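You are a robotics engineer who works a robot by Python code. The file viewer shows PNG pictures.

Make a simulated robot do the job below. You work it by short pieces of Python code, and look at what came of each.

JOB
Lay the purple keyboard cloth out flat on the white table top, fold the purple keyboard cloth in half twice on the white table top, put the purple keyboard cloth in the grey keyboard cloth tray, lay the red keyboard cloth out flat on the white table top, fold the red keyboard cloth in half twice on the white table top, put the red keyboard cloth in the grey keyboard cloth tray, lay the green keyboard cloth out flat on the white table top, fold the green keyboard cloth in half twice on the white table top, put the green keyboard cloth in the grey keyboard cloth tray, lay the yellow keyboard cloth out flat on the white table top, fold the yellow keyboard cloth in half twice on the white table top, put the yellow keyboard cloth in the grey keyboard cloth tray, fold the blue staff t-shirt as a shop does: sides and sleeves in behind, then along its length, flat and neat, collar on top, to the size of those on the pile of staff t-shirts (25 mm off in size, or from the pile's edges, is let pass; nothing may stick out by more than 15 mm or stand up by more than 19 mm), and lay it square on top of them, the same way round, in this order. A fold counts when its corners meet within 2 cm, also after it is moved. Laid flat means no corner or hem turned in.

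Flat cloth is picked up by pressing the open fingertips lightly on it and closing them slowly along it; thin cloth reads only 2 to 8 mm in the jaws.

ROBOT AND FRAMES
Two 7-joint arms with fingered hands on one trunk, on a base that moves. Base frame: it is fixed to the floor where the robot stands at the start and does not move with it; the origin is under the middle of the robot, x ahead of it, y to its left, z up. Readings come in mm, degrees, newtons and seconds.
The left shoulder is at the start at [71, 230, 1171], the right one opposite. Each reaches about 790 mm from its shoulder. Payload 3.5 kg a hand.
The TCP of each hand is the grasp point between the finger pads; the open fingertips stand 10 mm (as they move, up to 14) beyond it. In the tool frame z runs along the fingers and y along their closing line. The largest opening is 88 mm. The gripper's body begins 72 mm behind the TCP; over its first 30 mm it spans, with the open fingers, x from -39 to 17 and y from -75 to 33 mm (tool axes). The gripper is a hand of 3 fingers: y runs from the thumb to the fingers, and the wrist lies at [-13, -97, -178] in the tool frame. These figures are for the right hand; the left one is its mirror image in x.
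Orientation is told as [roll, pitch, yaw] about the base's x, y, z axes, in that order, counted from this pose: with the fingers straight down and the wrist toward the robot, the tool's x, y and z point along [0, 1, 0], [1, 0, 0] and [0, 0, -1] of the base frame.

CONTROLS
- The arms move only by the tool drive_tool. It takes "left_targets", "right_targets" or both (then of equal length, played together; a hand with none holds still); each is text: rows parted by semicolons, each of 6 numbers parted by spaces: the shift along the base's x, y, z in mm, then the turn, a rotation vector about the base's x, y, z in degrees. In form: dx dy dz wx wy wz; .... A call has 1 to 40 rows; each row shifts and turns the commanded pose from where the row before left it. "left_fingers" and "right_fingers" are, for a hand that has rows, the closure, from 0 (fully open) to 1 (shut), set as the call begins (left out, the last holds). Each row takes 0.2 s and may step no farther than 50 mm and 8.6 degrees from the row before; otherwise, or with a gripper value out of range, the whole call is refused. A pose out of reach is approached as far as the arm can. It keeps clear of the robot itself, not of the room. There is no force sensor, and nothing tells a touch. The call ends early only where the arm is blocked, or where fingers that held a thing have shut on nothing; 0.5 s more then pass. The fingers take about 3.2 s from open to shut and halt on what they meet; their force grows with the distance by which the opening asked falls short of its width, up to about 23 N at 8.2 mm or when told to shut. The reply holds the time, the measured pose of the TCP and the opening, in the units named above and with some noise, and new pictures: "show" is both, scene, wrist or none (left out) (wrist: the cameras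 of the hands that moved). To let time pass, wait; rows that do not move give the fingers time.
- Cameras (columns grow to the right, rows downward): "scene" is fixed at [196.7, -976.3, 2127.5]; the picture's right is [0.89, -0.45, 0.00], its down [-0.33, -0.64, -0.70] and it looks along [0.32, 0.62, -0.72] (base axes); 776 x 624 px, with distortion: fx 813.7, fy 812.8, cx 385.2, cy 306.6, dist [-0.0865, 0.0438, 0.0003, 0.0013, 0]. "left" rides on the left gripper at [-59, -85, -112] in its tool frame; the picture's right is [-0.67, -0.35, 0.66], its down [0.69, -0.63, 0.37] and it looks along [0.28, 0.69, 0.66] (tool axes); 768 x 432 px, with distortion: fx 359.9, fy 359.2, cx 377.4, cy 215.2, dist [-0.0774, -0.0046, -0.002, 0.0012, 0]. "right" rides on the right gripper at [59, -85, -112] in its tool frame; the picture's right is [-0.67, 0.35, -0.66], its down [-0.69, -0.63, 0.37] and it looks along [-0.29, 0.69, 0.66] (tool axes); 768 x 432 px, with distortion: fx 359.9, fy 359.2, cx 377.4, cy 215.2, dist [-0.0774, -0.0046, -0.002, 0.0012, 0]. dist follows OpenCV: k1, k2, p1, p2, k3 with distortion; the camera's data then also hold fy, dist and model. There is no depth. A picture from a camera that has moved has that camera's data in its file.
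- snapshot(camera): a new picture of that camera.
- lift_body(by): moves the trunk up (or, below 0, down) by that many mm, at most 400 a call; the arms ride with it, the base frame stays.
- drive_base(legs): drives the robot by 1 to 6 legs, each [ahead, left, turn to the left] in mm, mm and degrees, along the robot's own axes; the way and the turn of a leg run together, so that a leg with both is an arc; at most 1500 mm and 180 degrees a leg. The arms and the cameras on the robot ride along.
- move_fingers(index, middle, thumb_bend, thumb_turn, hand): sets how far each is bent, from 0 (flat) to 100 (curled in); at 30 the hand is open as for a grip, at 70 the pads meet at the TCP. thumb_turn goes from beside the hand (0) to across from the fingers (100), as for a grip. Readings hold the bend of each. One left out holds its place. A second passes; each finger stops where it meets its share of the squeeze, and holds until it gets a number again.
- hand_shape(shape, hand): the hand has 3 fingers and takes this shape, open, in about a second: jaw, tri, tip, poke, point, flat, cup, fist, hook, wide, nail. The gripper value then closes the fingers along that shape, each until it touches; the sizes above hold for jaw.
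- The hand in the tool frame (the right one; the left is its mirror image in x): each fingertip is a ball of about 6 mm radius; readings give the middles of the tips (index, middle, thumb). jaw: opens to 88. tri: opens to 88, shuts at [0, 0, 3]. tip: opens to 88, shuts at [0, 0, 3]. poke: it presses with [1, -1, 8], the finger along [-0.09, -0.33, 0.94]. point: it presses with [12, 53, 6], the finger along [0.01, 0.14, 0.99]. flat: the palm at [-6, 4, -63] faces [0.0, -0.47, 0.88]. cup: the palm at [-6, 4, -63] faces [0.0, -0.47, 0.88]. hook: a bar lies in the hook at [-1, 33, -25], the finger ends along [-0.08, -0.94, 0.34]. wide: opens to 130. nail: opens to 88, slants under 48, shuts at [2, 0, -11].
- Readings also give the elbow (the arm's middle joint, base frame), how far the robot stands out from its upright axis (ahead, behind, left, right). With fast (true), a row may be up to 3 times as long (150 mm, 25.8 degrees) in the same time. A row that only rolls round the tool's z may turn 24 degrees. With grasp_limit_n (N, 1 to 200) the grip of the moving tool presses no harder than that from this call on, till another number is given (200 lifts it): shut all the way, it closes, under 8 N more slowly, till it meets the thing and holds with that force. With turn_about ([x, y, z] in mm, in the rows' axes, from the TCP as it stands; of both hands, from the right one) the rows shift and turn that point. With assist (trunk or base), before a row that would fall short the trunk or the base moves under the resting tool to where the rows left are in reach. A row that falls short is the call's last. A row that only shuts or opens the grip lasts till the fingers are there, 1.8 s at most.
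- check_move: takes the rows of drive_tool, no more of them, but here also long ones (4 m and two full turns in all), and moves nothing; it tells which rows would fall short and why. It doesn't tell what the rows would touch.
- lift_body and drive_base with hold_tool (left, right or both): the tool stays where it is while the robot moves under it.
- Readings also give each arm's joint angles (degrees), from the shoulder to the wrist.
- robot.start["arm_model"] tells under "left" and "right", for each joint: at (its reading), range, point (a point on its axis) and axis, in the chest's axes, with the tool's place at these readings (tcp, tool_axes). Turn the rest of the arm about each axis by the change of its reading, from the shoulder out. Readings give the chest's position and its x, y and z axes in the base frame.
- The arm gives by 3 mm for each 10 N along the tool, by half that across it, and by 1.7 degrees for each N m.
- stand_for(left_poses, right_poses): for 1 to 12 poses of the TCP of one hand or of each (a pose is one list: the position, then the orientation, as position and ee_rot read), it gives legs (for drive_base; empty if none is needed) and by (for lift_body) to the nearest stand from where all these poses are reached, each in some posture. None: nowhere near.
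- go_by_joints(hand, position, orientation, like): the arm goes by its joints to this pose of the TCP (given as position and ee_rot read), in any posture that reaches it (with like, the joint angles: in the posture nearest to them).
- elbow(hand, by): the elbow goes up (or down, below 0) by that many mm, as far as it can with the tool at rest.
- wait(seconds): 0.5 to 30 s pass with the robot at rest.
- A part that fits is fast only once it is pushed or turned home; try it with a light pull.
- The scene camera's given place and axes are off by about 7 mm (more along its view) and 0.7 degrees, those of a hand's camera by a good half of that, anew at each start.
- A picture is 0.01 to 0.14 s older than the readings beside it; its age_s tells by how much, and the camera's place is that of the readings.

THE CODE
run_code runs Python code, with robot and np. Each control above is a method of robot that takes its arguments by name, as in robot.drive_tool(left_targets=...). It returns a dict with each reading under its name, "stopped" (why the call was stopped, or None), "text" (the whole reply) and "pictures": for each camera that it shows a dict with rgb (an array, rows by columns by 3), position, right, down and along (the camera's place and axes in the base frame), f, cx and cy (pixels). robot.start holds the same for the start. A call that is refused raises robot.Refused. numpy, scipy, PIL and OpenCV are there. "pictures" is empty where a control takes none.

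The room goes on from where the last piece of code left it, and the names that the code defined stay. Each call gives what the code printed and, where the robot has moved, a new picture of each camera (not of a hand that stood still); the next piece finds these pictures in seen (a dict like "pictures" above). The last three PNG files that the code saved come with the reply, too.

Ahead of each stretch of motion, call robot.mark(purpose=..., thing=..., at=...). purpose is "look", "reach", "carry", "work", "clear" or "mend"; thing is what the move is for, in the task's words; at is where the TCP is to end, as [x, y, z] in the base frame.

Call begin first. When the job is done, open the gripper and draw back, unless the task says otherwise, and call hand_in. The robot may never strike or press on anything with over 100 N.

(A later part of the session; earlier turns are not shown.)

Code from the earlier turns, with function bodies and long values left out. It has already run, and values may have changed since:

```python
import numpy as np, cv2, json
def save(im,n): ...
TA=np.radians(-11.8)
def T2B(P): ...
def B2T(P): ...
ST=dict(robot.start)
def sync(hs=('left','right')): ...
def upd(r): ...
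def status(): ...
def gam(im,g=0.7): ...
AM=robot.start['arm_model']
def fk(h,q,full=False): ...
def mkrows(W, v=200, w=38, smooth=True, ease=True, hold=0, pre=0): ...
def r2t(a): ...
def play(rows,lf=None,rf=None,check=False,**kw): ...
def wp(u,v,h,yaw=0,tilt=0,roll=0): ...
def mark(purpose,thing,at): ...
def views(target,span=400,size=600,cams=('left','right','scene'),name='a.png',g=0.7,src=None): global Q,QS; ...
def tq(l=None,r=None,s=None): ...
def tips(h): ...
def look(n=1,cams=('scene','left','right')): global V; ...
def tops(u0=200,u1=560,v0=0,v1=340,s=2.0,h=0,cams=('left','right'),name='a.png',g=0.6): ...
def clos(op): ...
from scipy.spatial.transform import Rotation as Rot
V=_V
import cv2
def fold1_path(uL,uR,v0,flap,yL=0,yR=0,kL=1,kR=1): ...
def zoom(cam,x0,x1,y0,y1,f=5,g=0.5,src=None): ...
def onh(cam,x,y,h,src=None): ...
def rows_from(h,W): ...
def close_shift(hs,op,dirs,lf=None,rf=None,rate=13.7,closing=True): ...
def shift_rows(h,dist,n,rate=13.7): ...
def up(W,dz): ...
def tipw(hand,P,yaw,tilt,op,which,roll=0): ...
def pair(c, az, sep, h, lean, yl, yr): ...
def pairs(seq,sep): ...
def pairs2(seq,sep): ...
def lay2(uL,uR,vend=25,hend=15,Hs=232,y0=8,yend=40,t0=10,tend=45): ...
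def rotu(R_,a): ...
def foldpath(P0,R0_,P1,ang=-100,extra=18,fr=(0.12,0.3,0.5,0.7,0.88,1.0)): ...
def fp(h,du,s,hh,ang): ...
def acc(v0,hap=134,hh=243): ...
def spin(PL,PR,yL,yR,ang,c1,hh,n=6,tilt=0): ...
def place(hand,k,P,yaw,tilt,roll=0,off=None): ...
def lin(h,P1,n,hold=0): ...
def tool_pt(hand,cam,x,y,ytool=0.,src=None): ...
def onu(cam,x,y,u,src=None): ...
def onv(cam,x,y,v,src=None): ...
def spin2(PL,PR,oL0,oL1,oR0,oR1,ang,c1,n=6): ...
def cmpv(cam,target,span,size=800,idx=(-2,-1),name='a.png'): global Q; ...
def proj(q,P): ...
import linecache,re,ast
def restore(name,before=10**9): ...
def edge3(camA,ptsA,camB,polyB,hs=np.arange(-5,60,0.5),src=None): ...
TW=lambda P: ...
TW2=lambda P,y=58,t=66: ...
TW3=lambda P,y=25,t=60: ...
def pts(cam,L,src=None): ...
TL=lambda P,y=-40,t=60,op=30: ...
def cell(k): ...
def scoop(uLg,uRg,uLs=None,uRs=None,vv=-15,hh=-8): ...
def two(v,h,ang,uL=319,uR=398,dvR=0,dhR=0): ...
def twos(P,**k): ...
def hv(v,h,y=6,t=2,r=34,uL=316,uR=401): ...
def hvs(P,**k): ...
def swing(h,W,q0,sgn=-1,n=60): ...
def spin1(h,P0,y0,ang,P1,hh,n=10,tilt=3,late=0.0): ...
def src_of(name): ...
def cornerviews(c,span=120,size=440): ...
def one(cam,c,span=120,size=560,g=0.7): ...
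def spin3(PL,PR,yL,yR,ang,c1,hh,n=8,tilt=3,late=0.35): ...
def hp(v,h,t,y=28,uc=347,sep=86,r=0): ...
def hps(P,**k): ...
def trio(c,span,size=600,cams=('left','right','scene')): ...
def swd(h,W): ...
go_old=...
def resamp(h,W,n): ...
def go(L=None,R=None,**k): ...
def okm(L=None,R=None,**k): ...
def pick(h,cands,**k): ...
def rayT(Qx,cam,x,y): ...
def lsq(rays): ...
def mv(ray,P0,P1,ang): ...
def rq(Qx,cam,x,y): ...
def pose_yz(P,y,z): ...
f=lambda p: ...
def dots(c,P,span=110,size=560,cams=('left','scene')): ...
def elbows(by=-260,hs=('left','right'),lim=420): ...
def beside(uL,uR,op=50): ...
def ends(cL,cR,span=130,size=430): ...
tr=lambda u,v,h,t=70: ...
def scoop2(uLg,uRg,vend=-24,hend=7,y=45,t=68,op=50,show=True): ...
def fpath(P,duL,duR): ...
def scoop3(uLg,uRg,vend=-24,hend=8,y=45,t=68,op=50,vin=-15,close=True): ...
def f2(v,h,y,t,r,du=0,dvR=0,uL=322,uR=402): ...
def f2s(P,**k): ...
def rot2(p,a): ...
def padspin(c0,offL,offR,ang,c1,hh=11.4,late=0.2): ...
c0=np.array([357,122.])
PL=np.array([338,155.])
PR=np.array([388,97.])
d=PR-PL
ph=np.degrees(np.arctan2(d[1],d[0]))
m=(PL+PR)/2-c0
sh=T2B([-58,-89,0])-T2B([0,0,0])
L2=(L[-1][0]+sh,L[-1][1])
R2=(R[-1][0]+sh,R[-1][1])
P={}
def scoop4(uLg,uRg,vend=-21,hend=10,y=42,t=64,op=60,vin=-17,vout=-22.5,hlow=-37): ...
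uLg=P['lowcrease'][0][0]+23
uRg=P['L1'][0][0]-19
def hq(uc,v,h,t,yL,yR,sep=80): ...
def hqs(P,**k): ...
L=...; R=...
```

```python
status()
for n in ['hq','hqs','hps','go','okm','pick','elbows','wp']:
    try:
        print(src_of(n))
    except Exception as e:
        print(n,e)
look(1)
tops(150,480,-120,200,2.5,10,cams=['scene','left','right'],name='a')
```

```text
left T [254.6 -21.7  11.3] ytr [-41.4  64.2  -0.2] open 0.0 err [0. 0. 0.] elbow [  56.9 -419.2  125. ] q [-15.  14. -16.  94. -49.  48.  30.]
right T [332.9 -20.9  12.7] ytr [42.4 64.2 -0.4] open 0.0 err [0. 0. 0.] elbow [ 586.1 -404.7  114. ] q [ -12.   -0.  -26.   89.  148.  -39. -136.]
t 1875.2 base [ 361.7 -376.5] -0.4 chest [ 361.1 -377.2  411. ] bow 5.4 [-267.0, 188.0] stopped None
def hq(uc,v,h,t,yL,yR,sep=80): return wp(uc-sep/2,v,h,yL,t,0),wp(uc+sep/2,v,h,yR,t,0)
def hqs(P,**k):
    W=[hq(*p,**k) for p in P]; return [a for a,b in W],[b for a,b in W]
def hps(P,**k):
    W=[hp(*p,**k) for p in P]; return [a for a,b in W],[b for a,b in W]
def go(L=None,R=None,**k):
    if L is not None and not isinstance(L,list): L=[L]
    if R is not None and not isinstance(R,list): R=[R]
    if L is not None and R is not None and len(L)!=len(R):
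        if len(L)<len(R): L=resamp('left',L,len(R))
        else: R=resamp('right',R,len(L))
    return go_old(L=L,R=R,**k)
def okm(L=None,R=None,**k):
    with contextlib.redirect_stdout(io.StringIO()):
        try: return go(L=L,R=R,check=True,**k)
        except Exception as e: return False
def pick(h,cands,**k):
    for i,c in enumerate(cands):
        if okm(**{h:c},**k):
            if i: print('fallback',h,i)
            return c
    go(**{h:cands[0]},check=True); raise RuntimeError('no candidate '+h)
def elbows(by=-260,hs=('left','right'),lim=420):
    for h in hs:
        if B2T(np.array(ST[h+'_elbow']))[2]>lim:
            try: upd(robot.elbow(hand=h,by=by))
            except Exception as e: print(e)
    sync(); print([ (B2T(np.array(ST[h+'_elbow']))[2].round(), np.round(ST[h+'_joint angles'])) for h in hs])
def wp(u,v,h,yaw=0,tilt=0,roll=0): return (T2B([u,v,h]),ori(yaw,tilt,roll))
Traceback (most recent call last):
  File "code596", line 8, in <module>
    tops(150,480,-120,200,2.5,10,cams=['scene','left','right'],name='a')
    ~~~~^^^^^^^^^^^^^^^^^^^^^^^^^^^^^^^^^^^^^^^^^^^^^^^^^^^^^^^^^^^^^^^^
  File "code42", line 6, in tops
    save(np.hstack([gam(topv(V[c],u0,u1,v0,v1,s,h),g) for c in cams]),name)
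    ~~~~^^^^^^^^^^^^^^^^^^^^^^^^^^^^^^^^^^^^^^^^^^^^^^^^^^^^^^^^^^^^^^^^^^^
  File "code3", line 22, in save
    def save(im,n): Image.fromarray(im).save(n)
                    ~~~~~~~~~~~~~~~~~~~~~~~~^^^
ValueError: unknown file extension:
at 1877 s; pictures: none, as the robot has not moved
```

```python
for n in ['go_old','hp','tops','views','ori','resamp','one','trio']:
    try:
        print(src_of(n))
    except Exception as e:
        print(n,e)
tops(150,480,-120,200,1.8,10,cams=['scene','left','right'],name='a.png')
save(V['scene']['rgb'],'b.png')
```

```text
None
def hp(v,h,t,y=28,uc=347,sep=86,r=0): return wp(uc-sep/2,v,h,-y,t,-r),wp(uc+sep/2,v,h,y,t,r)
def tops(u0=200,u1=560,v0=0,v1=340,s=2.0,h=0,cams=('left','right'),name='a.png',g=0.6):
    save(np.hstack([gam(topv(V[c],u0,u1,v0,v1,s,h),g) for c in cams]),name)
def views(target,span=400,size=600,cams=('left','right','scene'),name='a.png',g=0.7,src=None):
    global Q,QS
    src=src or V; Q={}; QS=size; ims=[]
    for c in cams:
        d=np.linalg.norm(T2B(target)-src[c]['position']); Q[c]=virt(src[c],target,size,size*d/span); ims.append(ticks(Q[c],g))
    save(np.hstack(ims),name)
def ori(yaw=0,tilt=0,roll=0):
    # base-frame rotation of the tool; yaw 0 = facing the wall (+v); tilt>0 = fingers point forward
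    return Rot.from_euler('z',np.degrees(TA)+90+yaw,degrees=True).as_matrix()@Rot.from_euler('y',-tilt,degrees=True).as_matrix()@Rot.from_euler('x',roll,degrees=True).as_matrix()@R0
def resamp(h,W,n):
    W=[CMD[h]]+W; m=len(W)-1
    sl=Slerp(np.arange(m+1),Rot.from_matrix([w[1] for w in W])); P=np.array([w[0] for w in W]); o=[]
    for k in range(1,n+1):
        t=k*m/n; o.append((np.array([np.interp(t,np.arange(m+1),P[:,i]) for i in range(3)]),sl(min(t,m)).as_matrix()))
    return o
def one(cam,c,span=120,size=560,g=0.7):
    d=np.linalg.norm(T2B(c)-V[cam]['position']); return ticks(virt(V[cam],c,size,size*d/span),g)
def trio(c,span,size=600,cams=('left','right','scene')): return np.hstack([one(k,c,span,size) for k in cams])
at 1877 s; pictures: a.png, b.png
```

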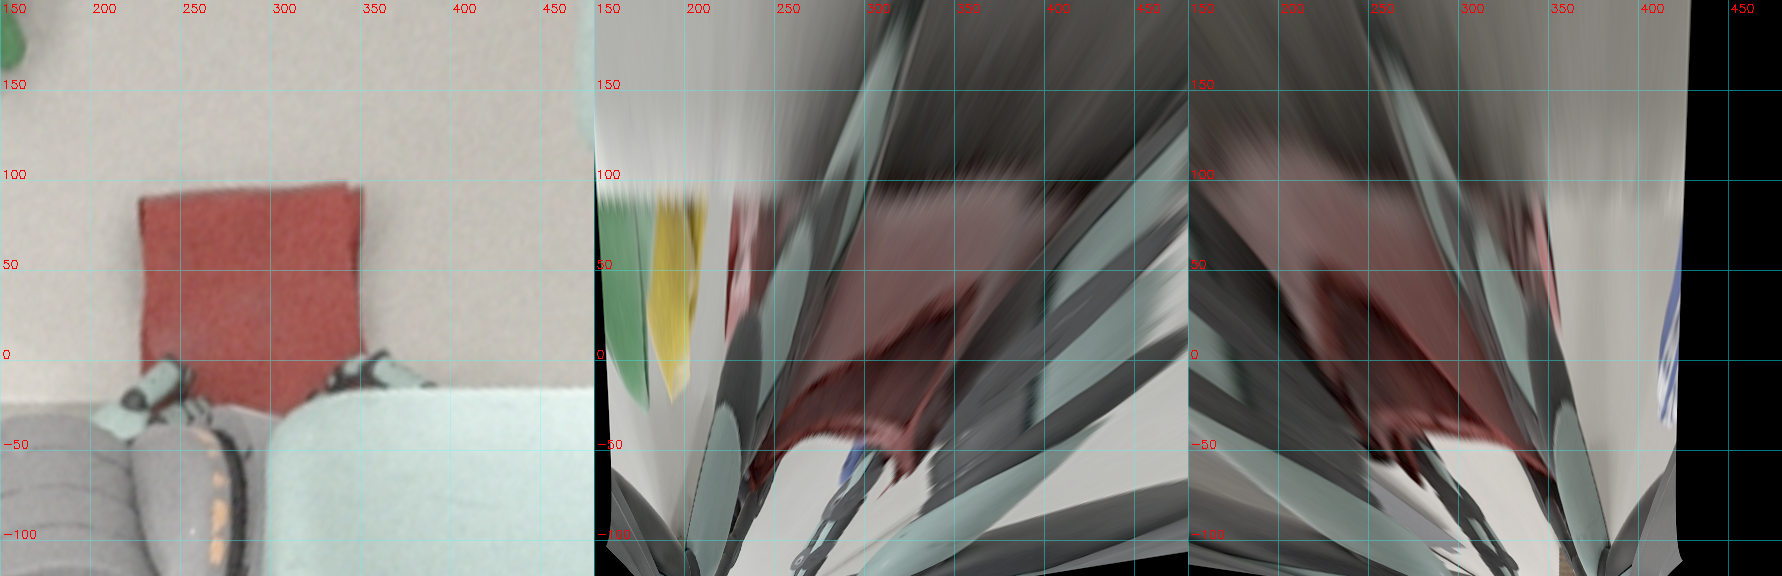

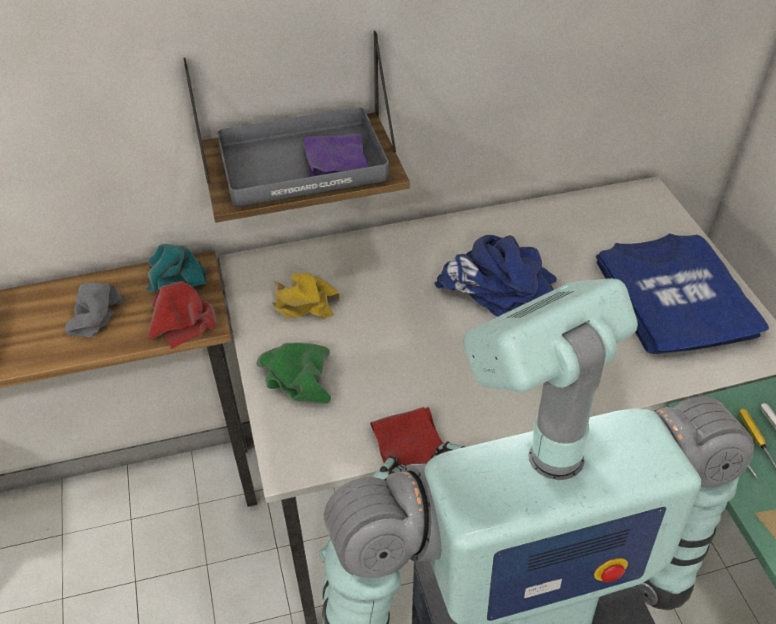

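```python
import inspect
print(src_of('cell')); print(src_of('src_of'))
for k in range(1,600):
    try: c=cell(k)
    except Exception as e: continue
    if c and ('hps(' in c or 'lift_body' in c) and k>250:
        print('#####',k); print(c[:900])
```

```text
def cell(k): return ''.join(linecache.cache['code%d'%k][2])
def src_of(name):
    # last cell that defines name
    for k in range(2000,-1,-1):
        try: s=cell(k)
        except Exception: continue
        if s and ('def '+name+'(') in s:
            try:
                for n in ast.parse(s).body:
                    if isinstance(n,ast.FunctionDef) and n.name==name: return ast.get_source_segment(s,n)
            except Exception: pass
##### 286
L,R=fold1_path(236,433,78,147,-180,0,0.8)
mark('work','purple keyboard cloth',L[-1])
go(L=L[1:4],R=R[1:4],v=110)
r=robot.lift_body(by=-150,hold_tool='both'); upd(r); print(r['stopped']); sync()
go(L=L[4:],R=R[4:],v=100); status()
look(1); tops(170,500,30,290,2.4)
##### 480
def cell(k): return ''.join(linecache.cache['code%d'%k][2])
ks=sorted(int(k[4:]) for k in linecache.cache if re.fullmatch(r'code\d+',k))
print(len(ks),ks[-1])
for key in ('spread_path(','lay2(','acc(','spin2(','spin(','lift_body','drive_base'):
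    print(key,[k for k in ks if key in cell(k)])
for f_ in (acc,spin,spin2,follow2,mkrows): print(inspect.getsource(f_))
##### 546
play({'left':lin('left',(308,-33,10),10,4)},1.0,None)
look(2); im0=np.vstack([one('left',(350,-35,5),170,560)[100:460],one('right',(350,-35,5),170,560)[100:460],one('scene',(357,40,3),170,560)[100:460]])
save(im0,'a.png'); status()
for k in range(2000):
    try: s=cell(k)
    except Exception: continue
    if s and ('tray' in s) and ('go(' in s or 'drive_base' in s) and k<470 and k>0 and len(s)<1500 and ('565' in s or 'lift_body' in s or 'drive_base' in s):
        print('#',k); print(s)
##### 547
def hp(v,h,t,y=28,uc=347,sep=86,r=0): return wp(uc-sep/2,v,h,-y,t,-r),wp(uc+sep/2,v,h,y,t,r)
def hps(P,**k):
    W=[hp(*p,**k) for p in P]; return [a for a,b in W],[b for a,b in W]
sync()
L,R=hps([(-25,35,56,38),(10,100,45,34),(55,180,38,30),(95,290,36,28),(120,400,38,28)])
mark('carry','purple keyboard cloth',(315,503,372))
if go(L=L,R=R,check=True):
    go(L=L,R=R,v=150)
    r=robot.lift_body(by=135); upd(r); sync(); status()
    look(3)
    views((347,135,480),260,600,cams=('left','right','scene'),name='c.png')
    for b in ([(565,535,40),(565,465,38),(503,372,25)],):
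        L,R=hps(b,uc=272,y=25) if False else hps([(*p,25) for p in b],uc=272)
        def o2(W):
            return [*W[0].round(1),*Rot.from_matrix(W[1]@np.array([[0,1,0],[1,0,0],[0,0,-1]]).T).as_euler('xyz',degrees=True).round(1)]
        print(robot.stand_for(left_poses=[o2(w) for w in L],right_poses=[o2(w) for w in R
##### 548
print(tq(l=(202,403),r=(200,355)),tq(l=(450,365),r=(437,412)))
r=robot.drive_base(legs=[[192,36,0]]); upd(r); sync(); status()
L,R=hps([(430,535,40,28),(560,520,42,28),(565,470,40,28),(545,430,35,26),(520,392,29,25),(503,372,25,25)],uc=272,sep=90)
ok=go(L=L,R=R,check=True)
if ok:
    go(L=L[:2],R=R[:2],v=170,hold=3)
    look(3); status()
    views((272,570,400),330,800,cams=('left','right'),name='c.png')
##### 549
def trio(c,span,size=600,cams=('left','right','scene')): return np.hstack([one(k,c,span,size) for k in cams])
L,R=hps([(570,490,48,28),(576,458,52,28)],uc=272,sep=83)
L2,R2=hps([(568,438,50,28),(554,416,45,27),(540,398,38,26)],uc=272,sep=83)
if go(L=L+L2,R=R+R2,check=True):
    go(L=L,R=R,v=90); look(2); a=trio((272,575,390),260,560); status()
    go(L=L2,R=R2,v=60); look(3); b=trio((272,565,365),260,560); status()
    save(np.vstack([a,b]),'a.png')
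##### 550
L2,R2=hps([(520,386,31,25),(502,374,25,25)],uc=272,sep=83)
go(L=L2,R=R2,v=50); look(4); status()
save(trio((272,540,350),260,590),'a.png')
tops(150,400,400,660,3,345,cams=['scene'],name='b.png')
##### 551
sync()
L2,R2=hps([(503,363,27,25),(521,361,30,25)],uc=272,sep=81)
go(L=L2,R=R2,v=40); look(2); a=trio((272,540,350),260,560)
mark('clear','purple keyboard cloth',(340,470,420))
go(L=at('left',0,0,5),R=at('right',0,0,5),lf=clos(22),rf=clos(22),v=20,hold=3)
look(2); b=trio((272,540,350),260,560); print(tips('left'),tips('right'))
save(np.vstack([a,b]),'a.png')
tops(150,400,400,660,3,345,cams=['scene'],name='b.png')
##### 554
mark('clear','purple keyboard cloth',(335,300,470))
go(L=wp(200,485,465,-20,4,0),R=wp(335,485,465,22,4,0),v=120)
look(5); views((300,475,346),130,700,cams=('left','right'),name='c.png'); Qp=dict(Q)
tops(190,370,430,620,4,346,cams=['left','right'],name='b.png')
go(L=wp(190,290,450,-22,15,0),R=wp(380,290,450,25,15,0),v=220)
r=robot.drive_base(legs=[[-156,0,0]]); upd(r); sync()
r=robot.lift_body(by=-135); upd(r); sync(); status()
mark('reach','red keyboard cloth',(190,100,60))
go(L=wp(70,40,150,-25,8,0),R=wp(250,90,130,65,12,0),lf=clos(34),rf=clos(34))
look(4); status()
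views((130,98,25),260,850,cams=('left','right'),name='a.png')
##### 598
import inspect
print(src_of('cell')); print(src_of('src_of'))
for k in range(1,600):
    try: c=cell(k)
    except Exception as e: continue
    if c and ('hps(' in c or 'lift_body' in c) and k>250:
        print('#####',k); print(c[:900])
at 1877 s; pictures: none, as the robot has not moved
```

```python
import types
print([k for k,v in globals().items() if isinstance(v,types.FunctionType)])
print(AM['right'] if isinstance(AM,dict) else AM)
print(ST.keys())
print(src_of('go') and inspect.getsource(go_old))
```

```text
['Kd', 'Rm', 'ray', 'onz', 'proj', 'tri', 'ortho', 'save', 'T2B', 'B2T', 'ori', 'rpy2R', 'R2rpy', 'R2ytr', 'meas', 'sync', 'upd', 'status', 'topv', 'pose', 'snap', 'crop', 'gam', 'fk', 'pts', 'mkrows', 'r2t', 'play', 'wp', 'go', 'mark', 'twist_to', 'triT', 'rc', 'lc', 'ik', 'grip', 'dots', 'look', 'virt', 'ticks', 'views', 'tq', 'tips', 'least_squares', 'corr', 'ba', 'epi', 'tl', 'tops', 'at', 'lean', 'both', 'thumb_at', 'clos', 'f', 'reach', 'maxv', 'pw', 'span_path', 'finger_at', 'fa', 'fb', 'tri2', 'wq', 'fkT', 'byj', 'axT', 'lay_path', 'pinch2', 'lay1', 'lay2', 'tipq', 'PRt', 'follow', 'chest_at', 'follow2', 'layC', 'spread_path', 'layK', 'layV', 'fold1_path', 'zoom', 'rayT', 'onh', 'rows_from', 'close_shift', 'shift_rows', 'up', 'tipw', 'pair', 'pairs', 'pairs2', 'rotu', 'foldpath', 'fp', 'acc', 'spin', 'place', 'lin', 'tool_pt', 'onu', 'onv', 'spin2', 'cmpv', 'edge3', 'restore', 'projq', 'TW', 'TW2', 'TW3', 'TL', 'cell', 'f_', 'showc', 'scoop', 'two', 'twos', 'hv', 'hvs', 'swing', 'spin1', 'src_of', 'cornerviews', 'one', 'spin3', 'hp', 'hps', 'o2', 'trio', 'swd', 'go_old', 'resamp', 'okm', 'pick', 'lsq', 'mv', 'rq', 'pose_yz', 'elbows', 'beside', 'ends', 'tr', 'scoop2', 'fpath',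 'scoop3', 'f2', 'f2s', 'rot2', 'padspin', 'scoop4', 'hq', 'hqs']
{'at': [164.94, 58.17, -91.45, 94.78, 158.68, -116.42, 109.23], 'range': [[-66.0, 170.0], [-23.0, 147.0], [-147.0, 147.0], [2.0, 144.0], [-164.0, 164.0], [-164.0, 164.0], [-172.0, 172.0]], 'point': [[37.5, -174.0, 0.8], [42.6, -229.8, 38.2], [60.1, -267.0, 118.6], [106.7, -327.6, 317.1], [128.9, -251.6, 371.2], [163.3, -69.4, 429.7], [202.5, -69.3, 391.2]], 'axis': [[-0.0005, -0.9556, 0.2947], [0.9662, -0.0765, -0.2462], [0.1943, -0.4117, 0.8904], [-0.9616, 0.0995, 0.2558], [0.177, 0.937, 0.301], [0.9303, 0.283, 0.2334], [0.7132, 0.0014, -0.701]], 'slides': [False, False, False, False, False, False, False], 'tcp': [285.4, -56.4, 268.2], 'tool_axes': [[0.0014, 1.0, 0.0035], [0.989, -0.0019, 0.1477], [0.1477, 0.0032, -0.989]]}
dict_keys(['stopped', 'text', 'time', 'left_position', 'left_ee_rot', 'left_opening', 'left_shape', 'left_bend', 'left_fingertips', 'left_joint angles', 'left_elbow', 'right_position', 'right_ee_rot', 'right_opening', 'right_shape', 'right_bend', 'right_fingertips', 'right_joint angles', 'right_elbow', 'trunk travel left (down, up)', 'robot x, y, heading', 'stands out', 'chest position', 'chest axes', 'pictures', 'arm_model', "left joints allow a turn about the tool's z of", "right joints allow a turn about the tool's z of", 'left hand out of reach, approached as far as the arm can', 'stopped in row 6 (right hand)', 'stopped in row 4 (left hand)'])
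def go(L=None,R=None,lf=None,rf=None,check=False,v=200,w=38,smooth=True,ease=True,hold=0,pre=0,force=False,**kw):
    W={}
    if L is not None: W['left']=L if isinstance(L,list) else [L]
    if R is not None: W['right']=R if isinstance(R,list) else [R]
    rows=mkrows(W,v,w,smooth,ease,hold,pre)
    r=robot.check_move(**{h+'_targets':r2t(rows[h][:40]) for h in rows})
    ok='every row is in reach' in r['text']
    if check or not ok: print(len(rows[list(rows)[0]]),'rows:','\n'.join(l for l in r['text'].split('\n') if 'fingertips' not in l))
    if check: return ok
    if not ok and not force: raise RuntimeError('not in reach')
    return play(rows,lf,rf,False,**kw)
at 1877 s; pictures: none, as the robot has not moved
```

```python
def chk(L=None,R=None,v=200,w=38):
    W={}
    if L is not None: W['left']=L
    if R is not None: W['right']=R
    rows=mkrows(W,v,w,True,True,0,0)
    r=robot.check_move(**{h+'_targets':r2t(rows[h][:40]) for h in rows})
    return 'every row is in reach' in r['text'], len(rows[list(rows)[0]]), r['text']
for yR in (15,22,28,34,42,50):
  for t in (28,38,48):
    P=[(294,-12,38,58,-38,(42+yR)/2 if yR>34 else 38),(292,22,100,46,-32,(42+2*yR)/3),(290,70,180,max(t,38),-26,yR),(285,115,300,t,-20,yR),(275,150,430,t,-16,yR),(265,165,520,t,-15,yR)]
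    L,R=hqs(P,sep=79)
    ok,n,tx=chk(None,R)
    print(yR,t,ok,n,'' if ok else [l[:200] for l in tx.split('\n') if 'short' in l][:1])
```

```text
15 28 False 16 ['right hand would fall short: row 16 (row 16: joint 5, 7 at its end (1 is at the shoulder); short by 21.0 mm and 1.0 degrees; another posture of the arm reaches the last pose; with assist the robot loo']
15 38 True 16 
15 48 True 16 
22 28 False 16 ['right hand would fall short: row 13, 14, 15 (row 13: joint 5, 7 at its end (1 is at the shoulder); short by 11.0 mm and 1.0 degrees; another posture of the arm reaches the last pose; with assist the r']
22 38 False 16 ['right hand would fall short: row 16 (row 16: joint 5, 7 at its end (1 is at the shoulder); short by 20.0 mm and 1.0 degrees; another posture of the arm reaches the last pose; with assist the robot loo']
22 48 True 16 
28 28 False 15 ['right hand would fall short: row 10, 11, 12, 13, 14 (row 10: joint 5, 7 at its end (1 is at the shoulder); short by 11.0 mm and 1.0 degrees; another posture of the arm reaches the last pose; with assi']
28 38 False 15 ['right hand would fall short: row 12, 13, 14 (row 12: joint 5, 7 at its end (1 is at the shoulder); short by 11.0 mm and 1.0 degrees; another posture of the arm reaches the last pose; with assist the r']
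28 48 False 15 ['right hand would fall short: row 15 (row 15: joint 5, 7 at its end (1 is at the shoulder); short by 21.0 mm and 1.0 degrees; another posture of the arm reaches the last pose; with assist the robot loo']
34 28 False 15 ['right hand would fall short: row 8, 9, 10, 11, 12, 13, 14 (row 8: joint 5, 7 at its end (1 is at the shoulder); short by 21.0 mm and 2.0 degrees; another posture of the arm reaches the last pose; with']
34 38 True 15 
34 48 True 15 
42 28 True 15 
42 38 True 15 
42 48 True 15 
50 28 True 15 
50 38 True 15 
50 48 True 15
at 1877 s; pictures: scene
```

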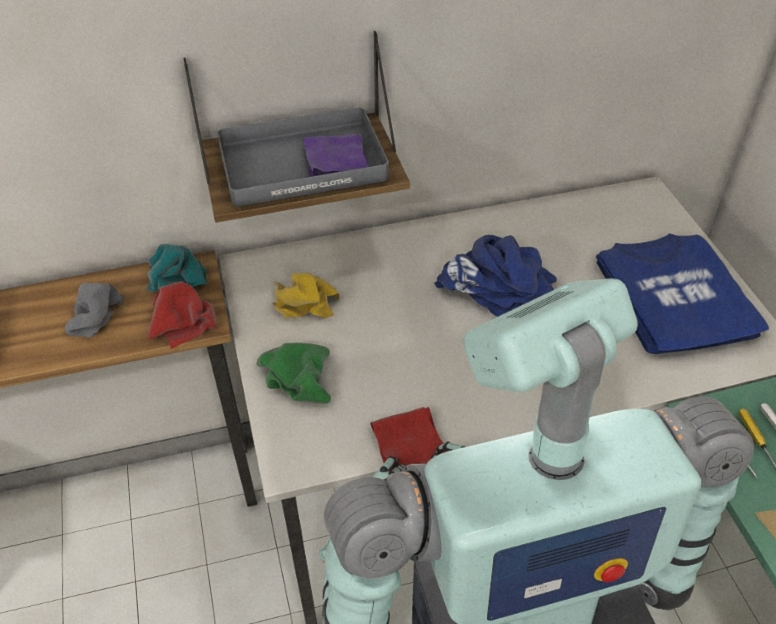

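```python
print(ST['stands out'],ST['robot x, y, heading'],np.degrees(TA))
def basepose():
    x,y,hd=ST['robot x, y, heading']; return np.array([x,y,0.]),hd
def rel(W,u,v,hd,dz=0):
    # pose W as if the base stood at T(u,v) with heading hd (deg from facing wall), mapped to present base
    p0,h0=basepose(); p1=T2B([u,v,0]); p1[2]=0; h1=np.degrees(TA)+90+hd
    Rz=Rot.from_euler('z',h0-h1,degrees=True).as_matrix()
    return (Rz@(W[0]-p1)+p0-np.array([0,0,dz]),Rz@W[1])
def hr(uc,v,h,t,y=28,a=0,sep=79):
    c,s=np.cos(np.radians(a)),np.sin(np.radians(a))
    return wp(uc-c*sep/2,v-s*sep/2,h,a-y,t,0),wp(uc+c*sep/2,v+s*sep/2,h,a+y,t,0)
def hrs(P,**k):
    W=[hr(*p,**k) for p in P]; return [a for a,b in W],[b for a,b in W]
def short(tx): return [l[:260] for l in tx.split('\n') if 'short' in l][:2]
L0,R0_=hrs([(294,-12,38,58,39,2),(292,22,100,46,36,5),(290,70,180,40,32,8),(285,115,300,38,30,9),(275,150,430,38,30,9),(265,165,520,40,30,9)])
TR=[(570,490,48),(576,458,52),(568,438,50),(554,416,45),(540,398,38),(520,386,31),(502,374,25),(503,363,27),(521,361,30)]
for (bu,bv,hd) in [(330,-184,5.5),(325,-184,8),(330,-190,12),(324,-184,0)]:
  for uc,a,dv in [(138,6,-10),(138,3,-10),(145,6,-10)]:
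    P=[(170,430,530,42,30,8),(uc,560+dv,520,42,29,a)]+[(uc,v+(dv if v>530 else dv/2),h,t,28,a) for v,h,t in TR]
    L1,R1=hrs(P)
    L1=[rel(w,bu,bv,hd) for w in L1]; R1=[rel(w,bu,bv,hd) for w in R1]
    ok,n,tx=chk(L0+L1,R0_+R1,v=300,w=60)
    print(bu,bv,hd,uc,a,ok,n,'' if ok else short(tx))
```

```text
[380.0, 240.0, 360.0, 300.0] [634.1, -598.5, 77.8] -11.8
330 -184 5.5 138 6 True 18 
330 -184 5.5 138 3 False 18 ['right hand would fall short: row 16, 17, 18 (row 16: joint 3, 5 at its end (1 is at the shoulder); short by 36.0 mm and 9.0 degrees; another posture of the arm reaches the last pose; with assist the robot looks for a place from which the rows are in reach)']
330 -184 5.5 145 6 True 18 
325 -184 8 138 6 True 19 
325 -184 8 138 3 False 19 ['right hand would fall short: row 17, 18, 19 (row 17: joint 3, 5 at its end (1 is at the shoulder); short by 42.0 mm and 12.0 degrees; another posture of the arm reaches the last pose; with assist the robot looks for a place from which the rows are in reach)']
325 -184 8 145 6 True 19 
330 -190 12 138 6 False 19 ['right hand would fall short: row 18 (row 18: joint 3, 5 at its end (1 is at the shoulder); short by 30.0 mm and 9.0 degrees; another posture of the arm reaches the last pose; with assist the robot looks for a place from which the rows are in reach)']
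330 -190 12 138 3 False 19 ['right hand would fall short: row 15, 16, 17, 18, 19 (row 15: joint 3, 5 at its end (1 is at the shoulder); short by 22.0 mm and 4.0 degrees; another posture of the arm reaches the last pose; with assist the robot looks for a place from which the rows are in re']
330 -190 12 145 6 False 19 ['right hand would fall short: row 18 (row 18: joint 3, 5 at its end (1 is at the shoulder); short by 30.0 mm and 9.0 degrees; another posture of the arm reaches the last pose; with assist the robot looks for a place from which the rows are in reach)']
324 -184 0 138 6 False 18 ['right hand would fall short: row 14, 15 (row 14: the arm is stretched; short by 40.0 mm and 5.0 degrees; another posture of the arm reaches the last pose; with assist the robot looks for a place from which the rows are in reach)']
324 -184 0 138 3 False 19 ['right hand would fall short: row 14, 15 (row 14: the arm is stretched; short by 9.0 mm and 0.0 degrees; another posture of the arm reaches the last pose; with assist the robot looks for a place from which the rows are in reach)']
324 -184 0 145 6 False 18 ['right hand would fall short: row 14 (row 14: the arm is stretched; short by 33.0 mm and 5.0 degrees; another posture of the arm reaches the last pose; with assist the robot looks for a place from which the rows are in reach)']
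at 1877 s; pictures: scene
```

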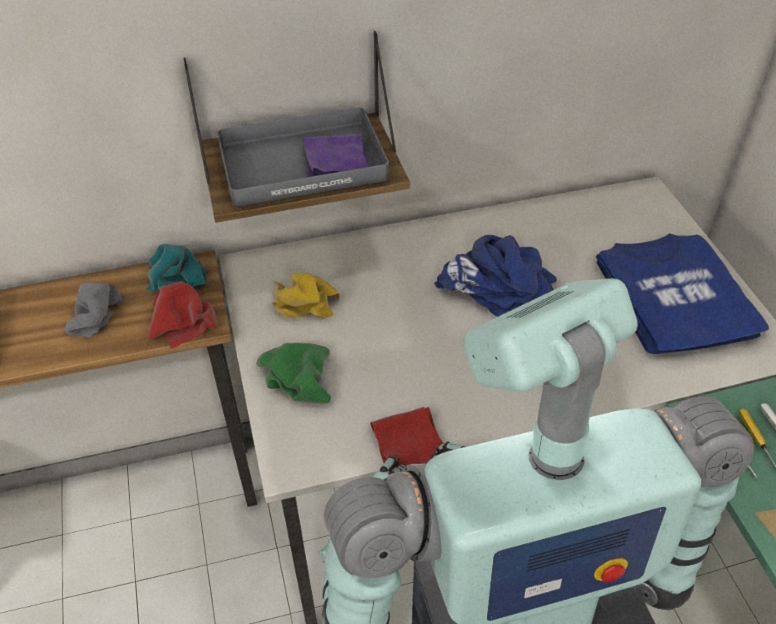

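```python
sync()
mark('carry','red keyboard cloth',(140,515,362))
L0,R0_=hrs([(294,-12,38,58,39,2),(292,22,100,46,36,5),(290,70,180,40,32,8),(285,115,300,38,31,9),(275,150,430,38,30,9),(265,165,525,40,30,8)])
go(L=L0,R=R0_,v=150); status()
look(2)
views((265,190,460),260,600,cams=('left','right','scene'),name='a.png')
```

```text
left T [226.  160.8 524.6] ytr [-22.   40.1  -0.4] open 0.0 err [ 0.1  1.3 -0.4] elbow [-66.6 -82.4 417. ] q [ 74.  59. -22. 118.  75. -87.  69.]
right T [303.3 170.9 525.7] ytr [37.7 39.8  0.1] open 0.0 err [-0.9  0.4  0.7] elbow [ 592.3 -184.8  710. ] q [ 160.   37. -140.  100.  164.   17.  -10.]
t 1881.2 base [ 361.7 -376.5] -0.4 chest [ 360.6 -374.   410.5] bow 5.6 [-267.0, 188.0] stopped None
at 1881 s; pictures: scene, right, left, a.png
```

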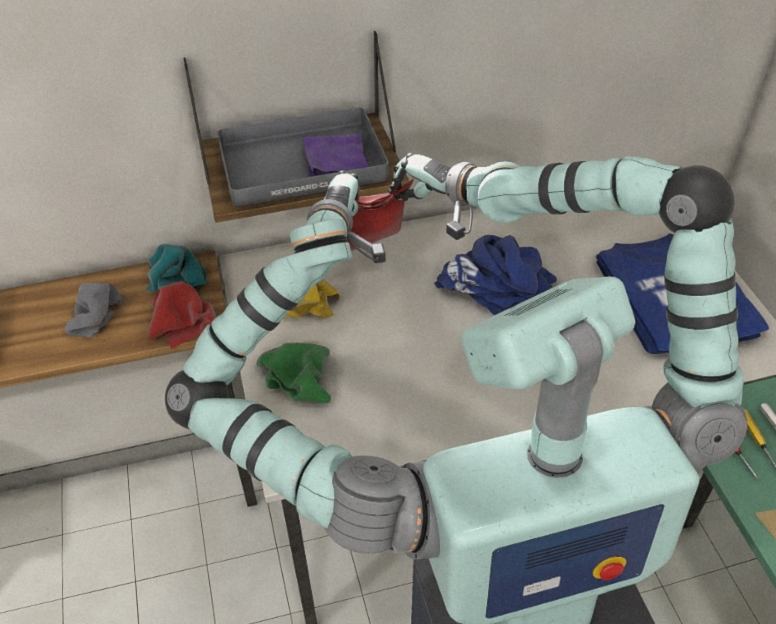

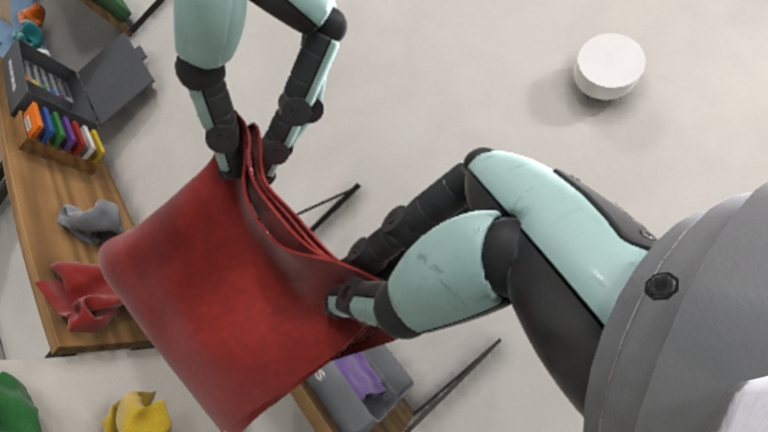

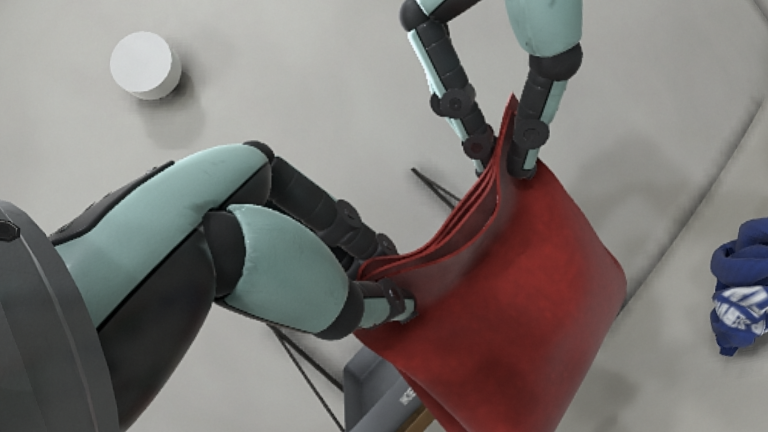

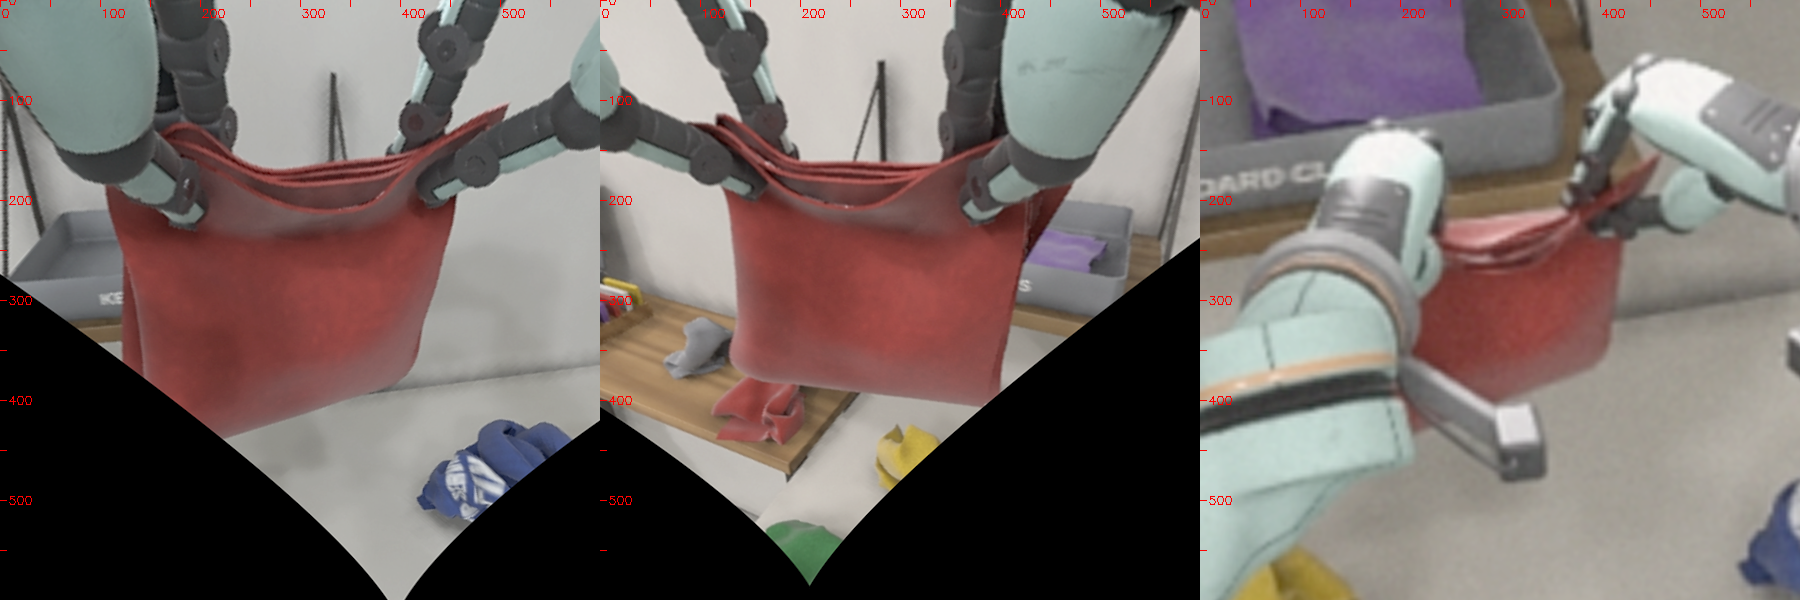

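```python
sync()
def traypath(uc,a,dv=-10,y=28,dh=0,sep=79):
    P=[((uc+170)/2+10,440,530+dh,42,y+2,a+1),(uc,560+dv,520+dh,42,y+1,a)]+[(uc,v+(dv if v>530 else dv/2),h+dh,t,y,a) for v,h,t in TR]
    return hrs(P,sep=sep)
for (bu,bv,hd) in [(330,-184,5.5),(325,-184,8),(324,-184,3)]:
  for uc,a,y in [(138,6,28),(138,3,28),(138,3,25),(138,0,25),(142,8,30)]:
    L1,R1=traypath(uc,a,y=y)
    L1=[rel(w,bu,bv,hd) for w in L1]; R1=[rel(w,bu,bv,hd) for w in R1]
    ok,n,tx=chk(L1,R1,v=90,w=30)
    print(bu,bv,hd,uc,a,y,ok,n,'' if ok else [s[:130] for s in short(tx)])
```

```text
330 -184 5.5 138 6 28 True 25 
330 -184 5.5 138 3 28 False 25 ['right hand would fall short: row 20 (row 20: joint 3, 5 at its end (1 is at the shoulder); short by 19.0 mm and 5.0 degrees; anoth']
330 -184 5.5 138 3 25 False 25 ['right hand would fall short: row 5, 19 (row 5: joint 3, 5 at its end (1 is at the shoulder); short by 6.0 mm and 3.0 degrees; anot']
330 -184 5.5 138 0 25 False 25 ['right hand would fall short: row 4, 6 (row 4: joint 3, 5 at its end (1 is at the shoulder); short by 6.0 mm and 3.0 degrees; anoth']
330 -184 5.5 142 8 30 True 25 
325 -184 8 138 6 28 True 25 
325 -184 8 138 3 28 False 25 ['right hand would fall short: row 7 (row 7: joint 3, 5 at its end (1 is at the shoulder); short by 14.0 mm and 3.0 degrees; another']
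325 -184 8 138 3 25 False 25 ['right hand would fall short: row 5, 7 (row 5: joint 3, 5 at its end (1 is at the shoulder); short by 14.0 mm and 4.0 degrees; anot']
325 -184 8 138 0 25 False 26 ['right hand would fall short: row 4, 6, 7 (row 4: joint 3, 5 at its end (1 is at the shoulder); short by 5.0 mm and 3.0 degrees; an']
325 -184 8 142 8 30 True 25 
324 -184 3 138 6 28 False 25 ['right hand would fall short: row 13 (row 13: the arm is stretched; short by 10.0 mm and 1.0 degrees; another posture of the arm re']
324 -184 3 138 3 28 False 25 ["right hand would fall short: row 21, 22, 23 (row 21: the arm would meet the robot's body; short by 9.0 mm and 3.0 degrees; another"]
324 -184 3 138 3 25 False 25 ['right hand would fall short: row 6, 21, 22, 23 (row 6: joint 3, 5 at its end (1 is at the shoulder); short by 7.0 mm and 3.0 degre']
324 -184 3 138 0 25 False 25 ['right hand would fall short: row 5, 14 (row 5: joint 3, 5 at its end (1 is at the shoulder); short by 14.0 mm and 4.0 degrees; ano']
324 -184 3 142 8 30 False 25 ['right hand would fall short: row 12 (row 12: the arm is stretched; short by 5.0 mm and 0.0 degrees; another posture of the arm rea']
at 1881 s; pictures: scene
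```

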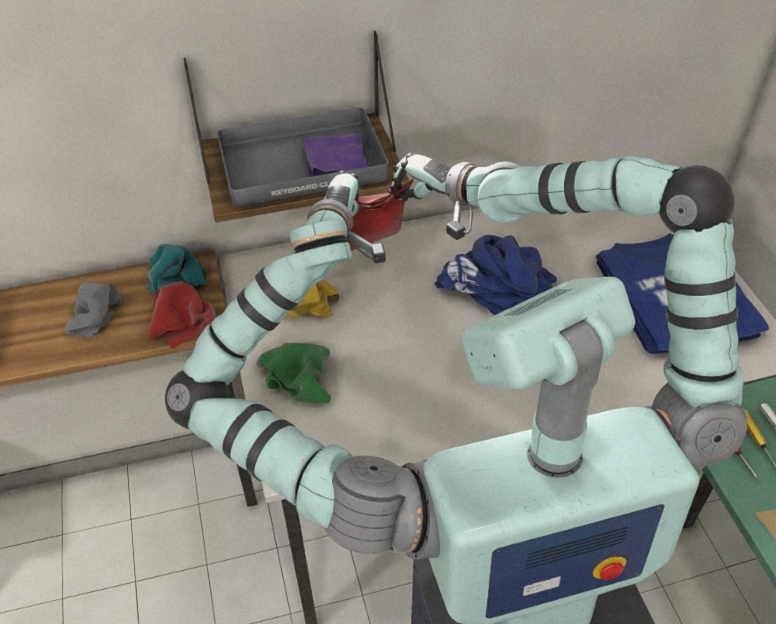

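```python
def nullscan(h,steps=12,dq=8):
    q0=np.array(ST[h+'_joint angles'],float); cp,C=np.array(ST['chest position']),np.array(ST['chest axes']).T
    P0,Rt0=fk(h,q0)
    for sg in (1,-1):
        q=q0.copy(); prev=None; out=[]
        for i in range(steps*4):
            p,Rt,ps,axs=fk(h,q,True)
            J=np.vstack([np.cross(axs,p-ps).T,200*axs.T]); n=np.linalg.svd(J)[2][-1]
            if prev is None: n=n*sg*np.sign(n[2])
            elif n@prev<0: n=-n
            prev=n; q=q+n*dq/4
            for k in range(3):
                p,Rt,ps,axs=fk(h,q,True); J=np.vstack([np.cross(axs,p-ps).T,200*axs.T])
                e=np.r_[P0-p,200*Rot.from_matrix(Rt0@Rt.T).as_rotvec()]; q=q+np.degrees(np.linalg.pinv(J)@e)
            if i%8==7: print(sg,q.round(),B2T(cp+C@ps[3]).round())
nullscan('right',20,12)
```

```text
1 [ 158.   40. -135.  100.  179.   17.  -28.] [ 609. -174.  704.]
1 [ 154.   43. -129.  101.  193.   17.  -47.] [ 625. -162.  695.]
1 [ 150.   46. -123.  101.  205.   20.  -65.] [ 642. -149.  683.]
1 [ 144.   49. -114.  101.  215.   25.  -83.] [ 661. -132.  664.]
1 [ 135.   52. -102.  101.  220.   32. -100.] [ 680. -110.  637.]
1 [ 125.   52.  -88.  101.  221.   40. -114.] [693. -87. 602.]
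1 [ 114.   51.  -74.  101.  219.   50. -127.] [699. -65. 562.]
1 [ 104.   47.  -60.  101.  215.   59. -138.] [695. -45. 518.]
1 [  95.   40.  -46.  101.  208.   70. -150.] [680. -29. 472.]
1 [  88.   32.  -34.  100.  200.   79. -163.] [654. -20. 428.]
-1 [ 163.   33. -145.  100.  150.   19.    8.] [ 572. -196.  715.]
-1 [ 167.   27. -151.  100.  137.   23.   25.] [ 545. -209.  718.]
-1 [ 170.   19. -159.  100.  126.   30.   41.] [ 506. -226.  716.]
-1 [ 173.    8. -170.  100.  119.   41.   54.] [ 455. -242.  700.]
-1 [ 174.   -5. -181.   99.  116.   53.   64.] [ 402. -252.  668.]
-1 [ 172.  -18. -194.  100.  116.   66.   72.] [ 358. -251.  621.]
-1 [ 166.  -30. -209.  100.  117.   77.   79.] [ 330. -241.  569.]
-1 [ 157.  -38. -226.  101.  119.   86.   85.] [ 317. -225.  522.]
-1 [ 145.  -43. -244.  101.  121.   93.   90.] [ 315. -208.  483.]
-1 [ 131.  -46. -263.  101.  123.   98.   95.] [ 319. -191.  451.]
at 1881 s; pictures: none, as the robot has not moved
```

```python
print(robot.start['stands out'], robot.start['robot x, y, heading'])
P0=robot.start['pictures']['scene']
save(np.hstack([gam(P0['rgb'],0.6),gam(V['scene']['rgb'],0.6)]),'a.png')
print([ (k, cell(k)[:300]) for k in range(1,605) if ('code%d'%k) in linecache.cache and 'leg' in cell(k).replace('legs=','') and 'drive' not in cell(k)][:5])
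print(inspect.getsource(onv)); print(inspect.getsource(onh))
```

```text
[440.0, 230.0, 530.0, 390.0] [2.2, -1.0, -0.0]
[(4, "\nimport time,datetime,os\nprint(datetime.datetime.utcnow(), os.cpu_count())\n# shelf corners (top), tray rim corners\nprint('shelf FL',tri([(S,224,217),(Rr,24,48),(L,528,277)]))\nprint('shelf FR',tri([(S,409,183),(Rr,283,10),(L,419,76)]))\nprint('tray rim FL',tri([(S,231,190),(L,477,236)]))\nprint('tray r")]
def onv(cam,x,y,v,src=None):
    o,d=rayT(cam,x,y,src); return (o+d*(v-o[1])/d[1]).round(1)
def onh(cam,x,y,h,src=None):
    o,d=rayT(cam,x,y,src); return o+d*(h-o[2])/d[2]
at 1881 s; pictures: a.png
```

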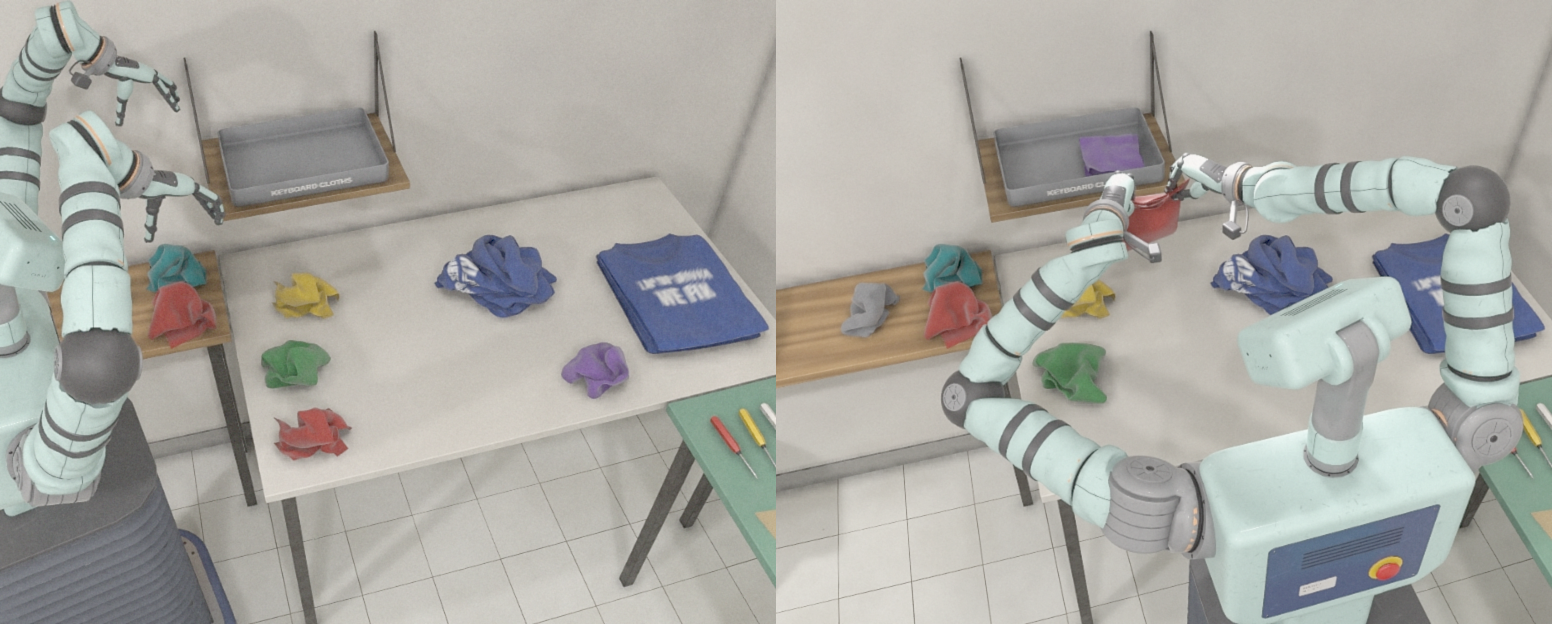

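```python
Ps={'scene':robot.start['pictures']['scene']}
print('leg')
for v in (10,25,40,55):
    print(v,[onv('scene',x,y,v,Ps) for x,y in ((283,505),(297,503),(303,622),(315,622))])
for z in (60,120,200,280):
    print(z,[T2B(onh('scene',x,y,z-780,Ps)).round() for x,y in ((183,530),(200,537),(212,560),(235,622))])
save(cv2.resize(gam(Ps['scene']['rgb'],0.6)[400:624,100:380],None,fx=4,fy=4,interpolation=cv2.INTER_CUBIC),'a.png')
```

```text
leg
10 [array([ 33.8,  10. , -53.7]), array([ 61.3,  10. , -58.1]), array([  30.5,   10. , -611.8]), array([  59.5,   10. , -629.5])]
25 [array([ 34.2,  25. , -78.6]), array([ 62.2,  25. , -83.1]), array([  30.9,   25. , -646.5]), array([  60.4,   25. , -664.5])]
40 [array([  34.6,   40. , -103.4]), array([  63.1,   40. , -108. ]), array([  31.2,   40. , -681.3]), array([  61.3,   40. , -699.6])]
55 [array([  35. ,   55. , -128.3]), array([  64. ,   55. , -132.9]), array([  31.6,   55. , -716. ]), array([  62.1,   55. , -734.6])]
60 [array([201., 290.,  60.]), array([237., 248.,  60.]), array([245., 166.,  60.]), array([241., -28.,  60.])]
120 [array([201., 253., 120.]), array([236., 212., 120.]), array([243., 133., 120.]), array([239., -55., 120.])]
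200 [array([201., 204., 200.]), array([235., 165., 200.]), array([241.,  89., 200.]), array([238., -92., 200.])]
280 [array([200., 155., 280.]), array([233., 117., 280.]), array([240.,  44., 280.]), array([ 236., -129.,  280.])]
at 1881 s; pictures: a.png
```

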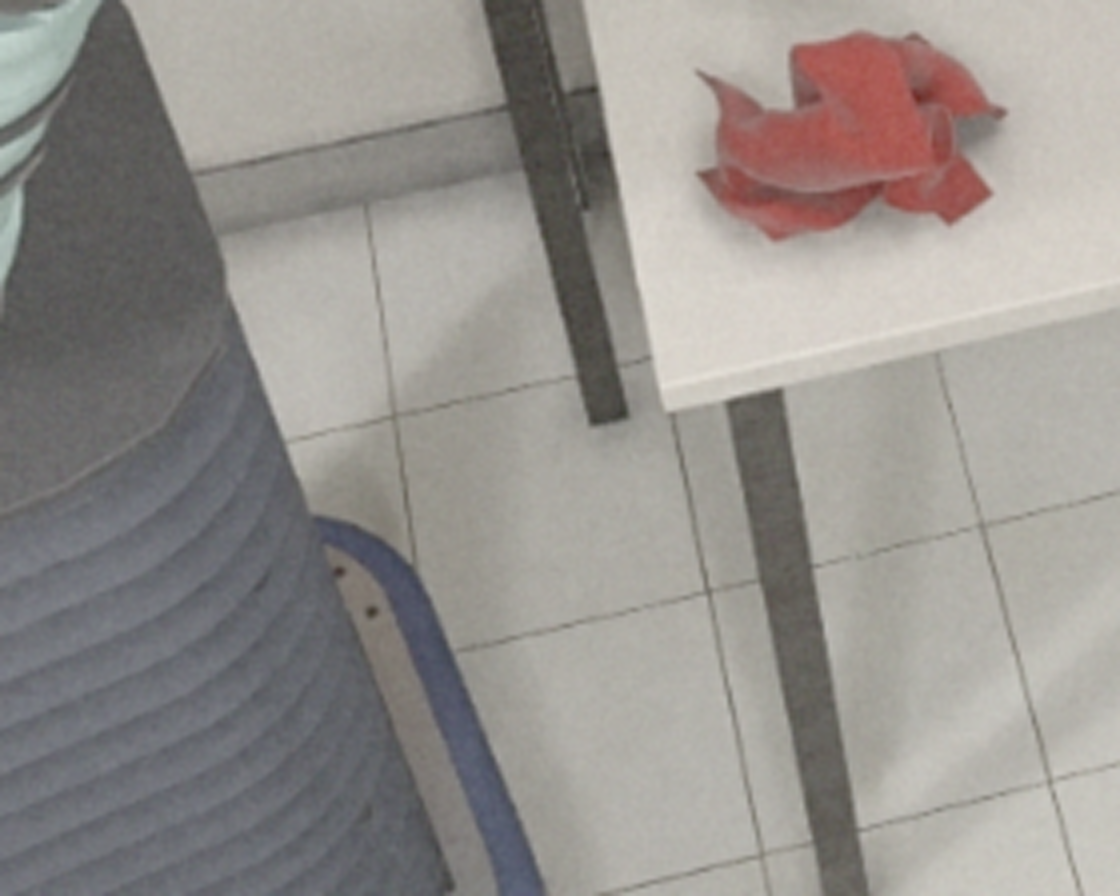

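```python
r=robot.drive_base(legs=[[193,24,6.4]]); upd(r); sync(); print(r['stopped']); status()
ok=False
for a,y in [(6,28),(7,29),(8,30),(10,31)]:
    L1,R1=traypath(139,a,y=y)
    ok,n,tx=chk(L1,R1,v=90,w=30); print(a,y,ok,'' if ok else [s[:130] for s in short(tx)])
    if ok: break
if ok:
    AY=(a,y)
    go(L=L1[:2],R=R1[:2],v=150,hold=3)
    look(3); status()
    save(trio((139,560,410),330,590),'a.png')
```

```text
None
left T [135.3 328.3 523.2] ytr [-15.7  40.1  -0.6] open 0.0 err [0. 0. 0.] elbow [-128.7   53.8  417. ] q [ 74.  59. -21. 118.  75. -87.  69.]
right T [211.  346.7 524.9] ytr [43.9 39.8  0.1] open 0.0 err [0. 0. 0.] elbow [536.8  22.2 711. ] q [ 161.   37. -140.  100.  164.   17.  -10.]
t 1883.6 base [ 327.6 -193.6] 5.7 chest [ 326.6 -188.5  410.5] bow 5.7 [-266.0, 188.0] stopped None
6 28 True 
left T [101.  545.6 519.9] ytr [-22.9  42.1  -0.4] open 0.0 err [ 1.2 -0.3 -0.1] elbow [-18.1 126.  441. ] q [ 89.  36. -22.  50.  80. -54.   4.]
right T [177.4 554.2 520.4] ytr [34.7 42.4  0.2] open 0.0 err [-0.9  0.1  0.4] elbow [430.  152.1 520. ] q [ 119.   11. -107.   15.  143.  -24.   -0.]
t 1886.9 base [ 327.7 -193.8] 5.7 chest [ 326.7 -188.3  410.5] bow 5.7 [-266.0, 188.0] stopped None
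at 1887 s; pictures: scene, right, left, a.png
```

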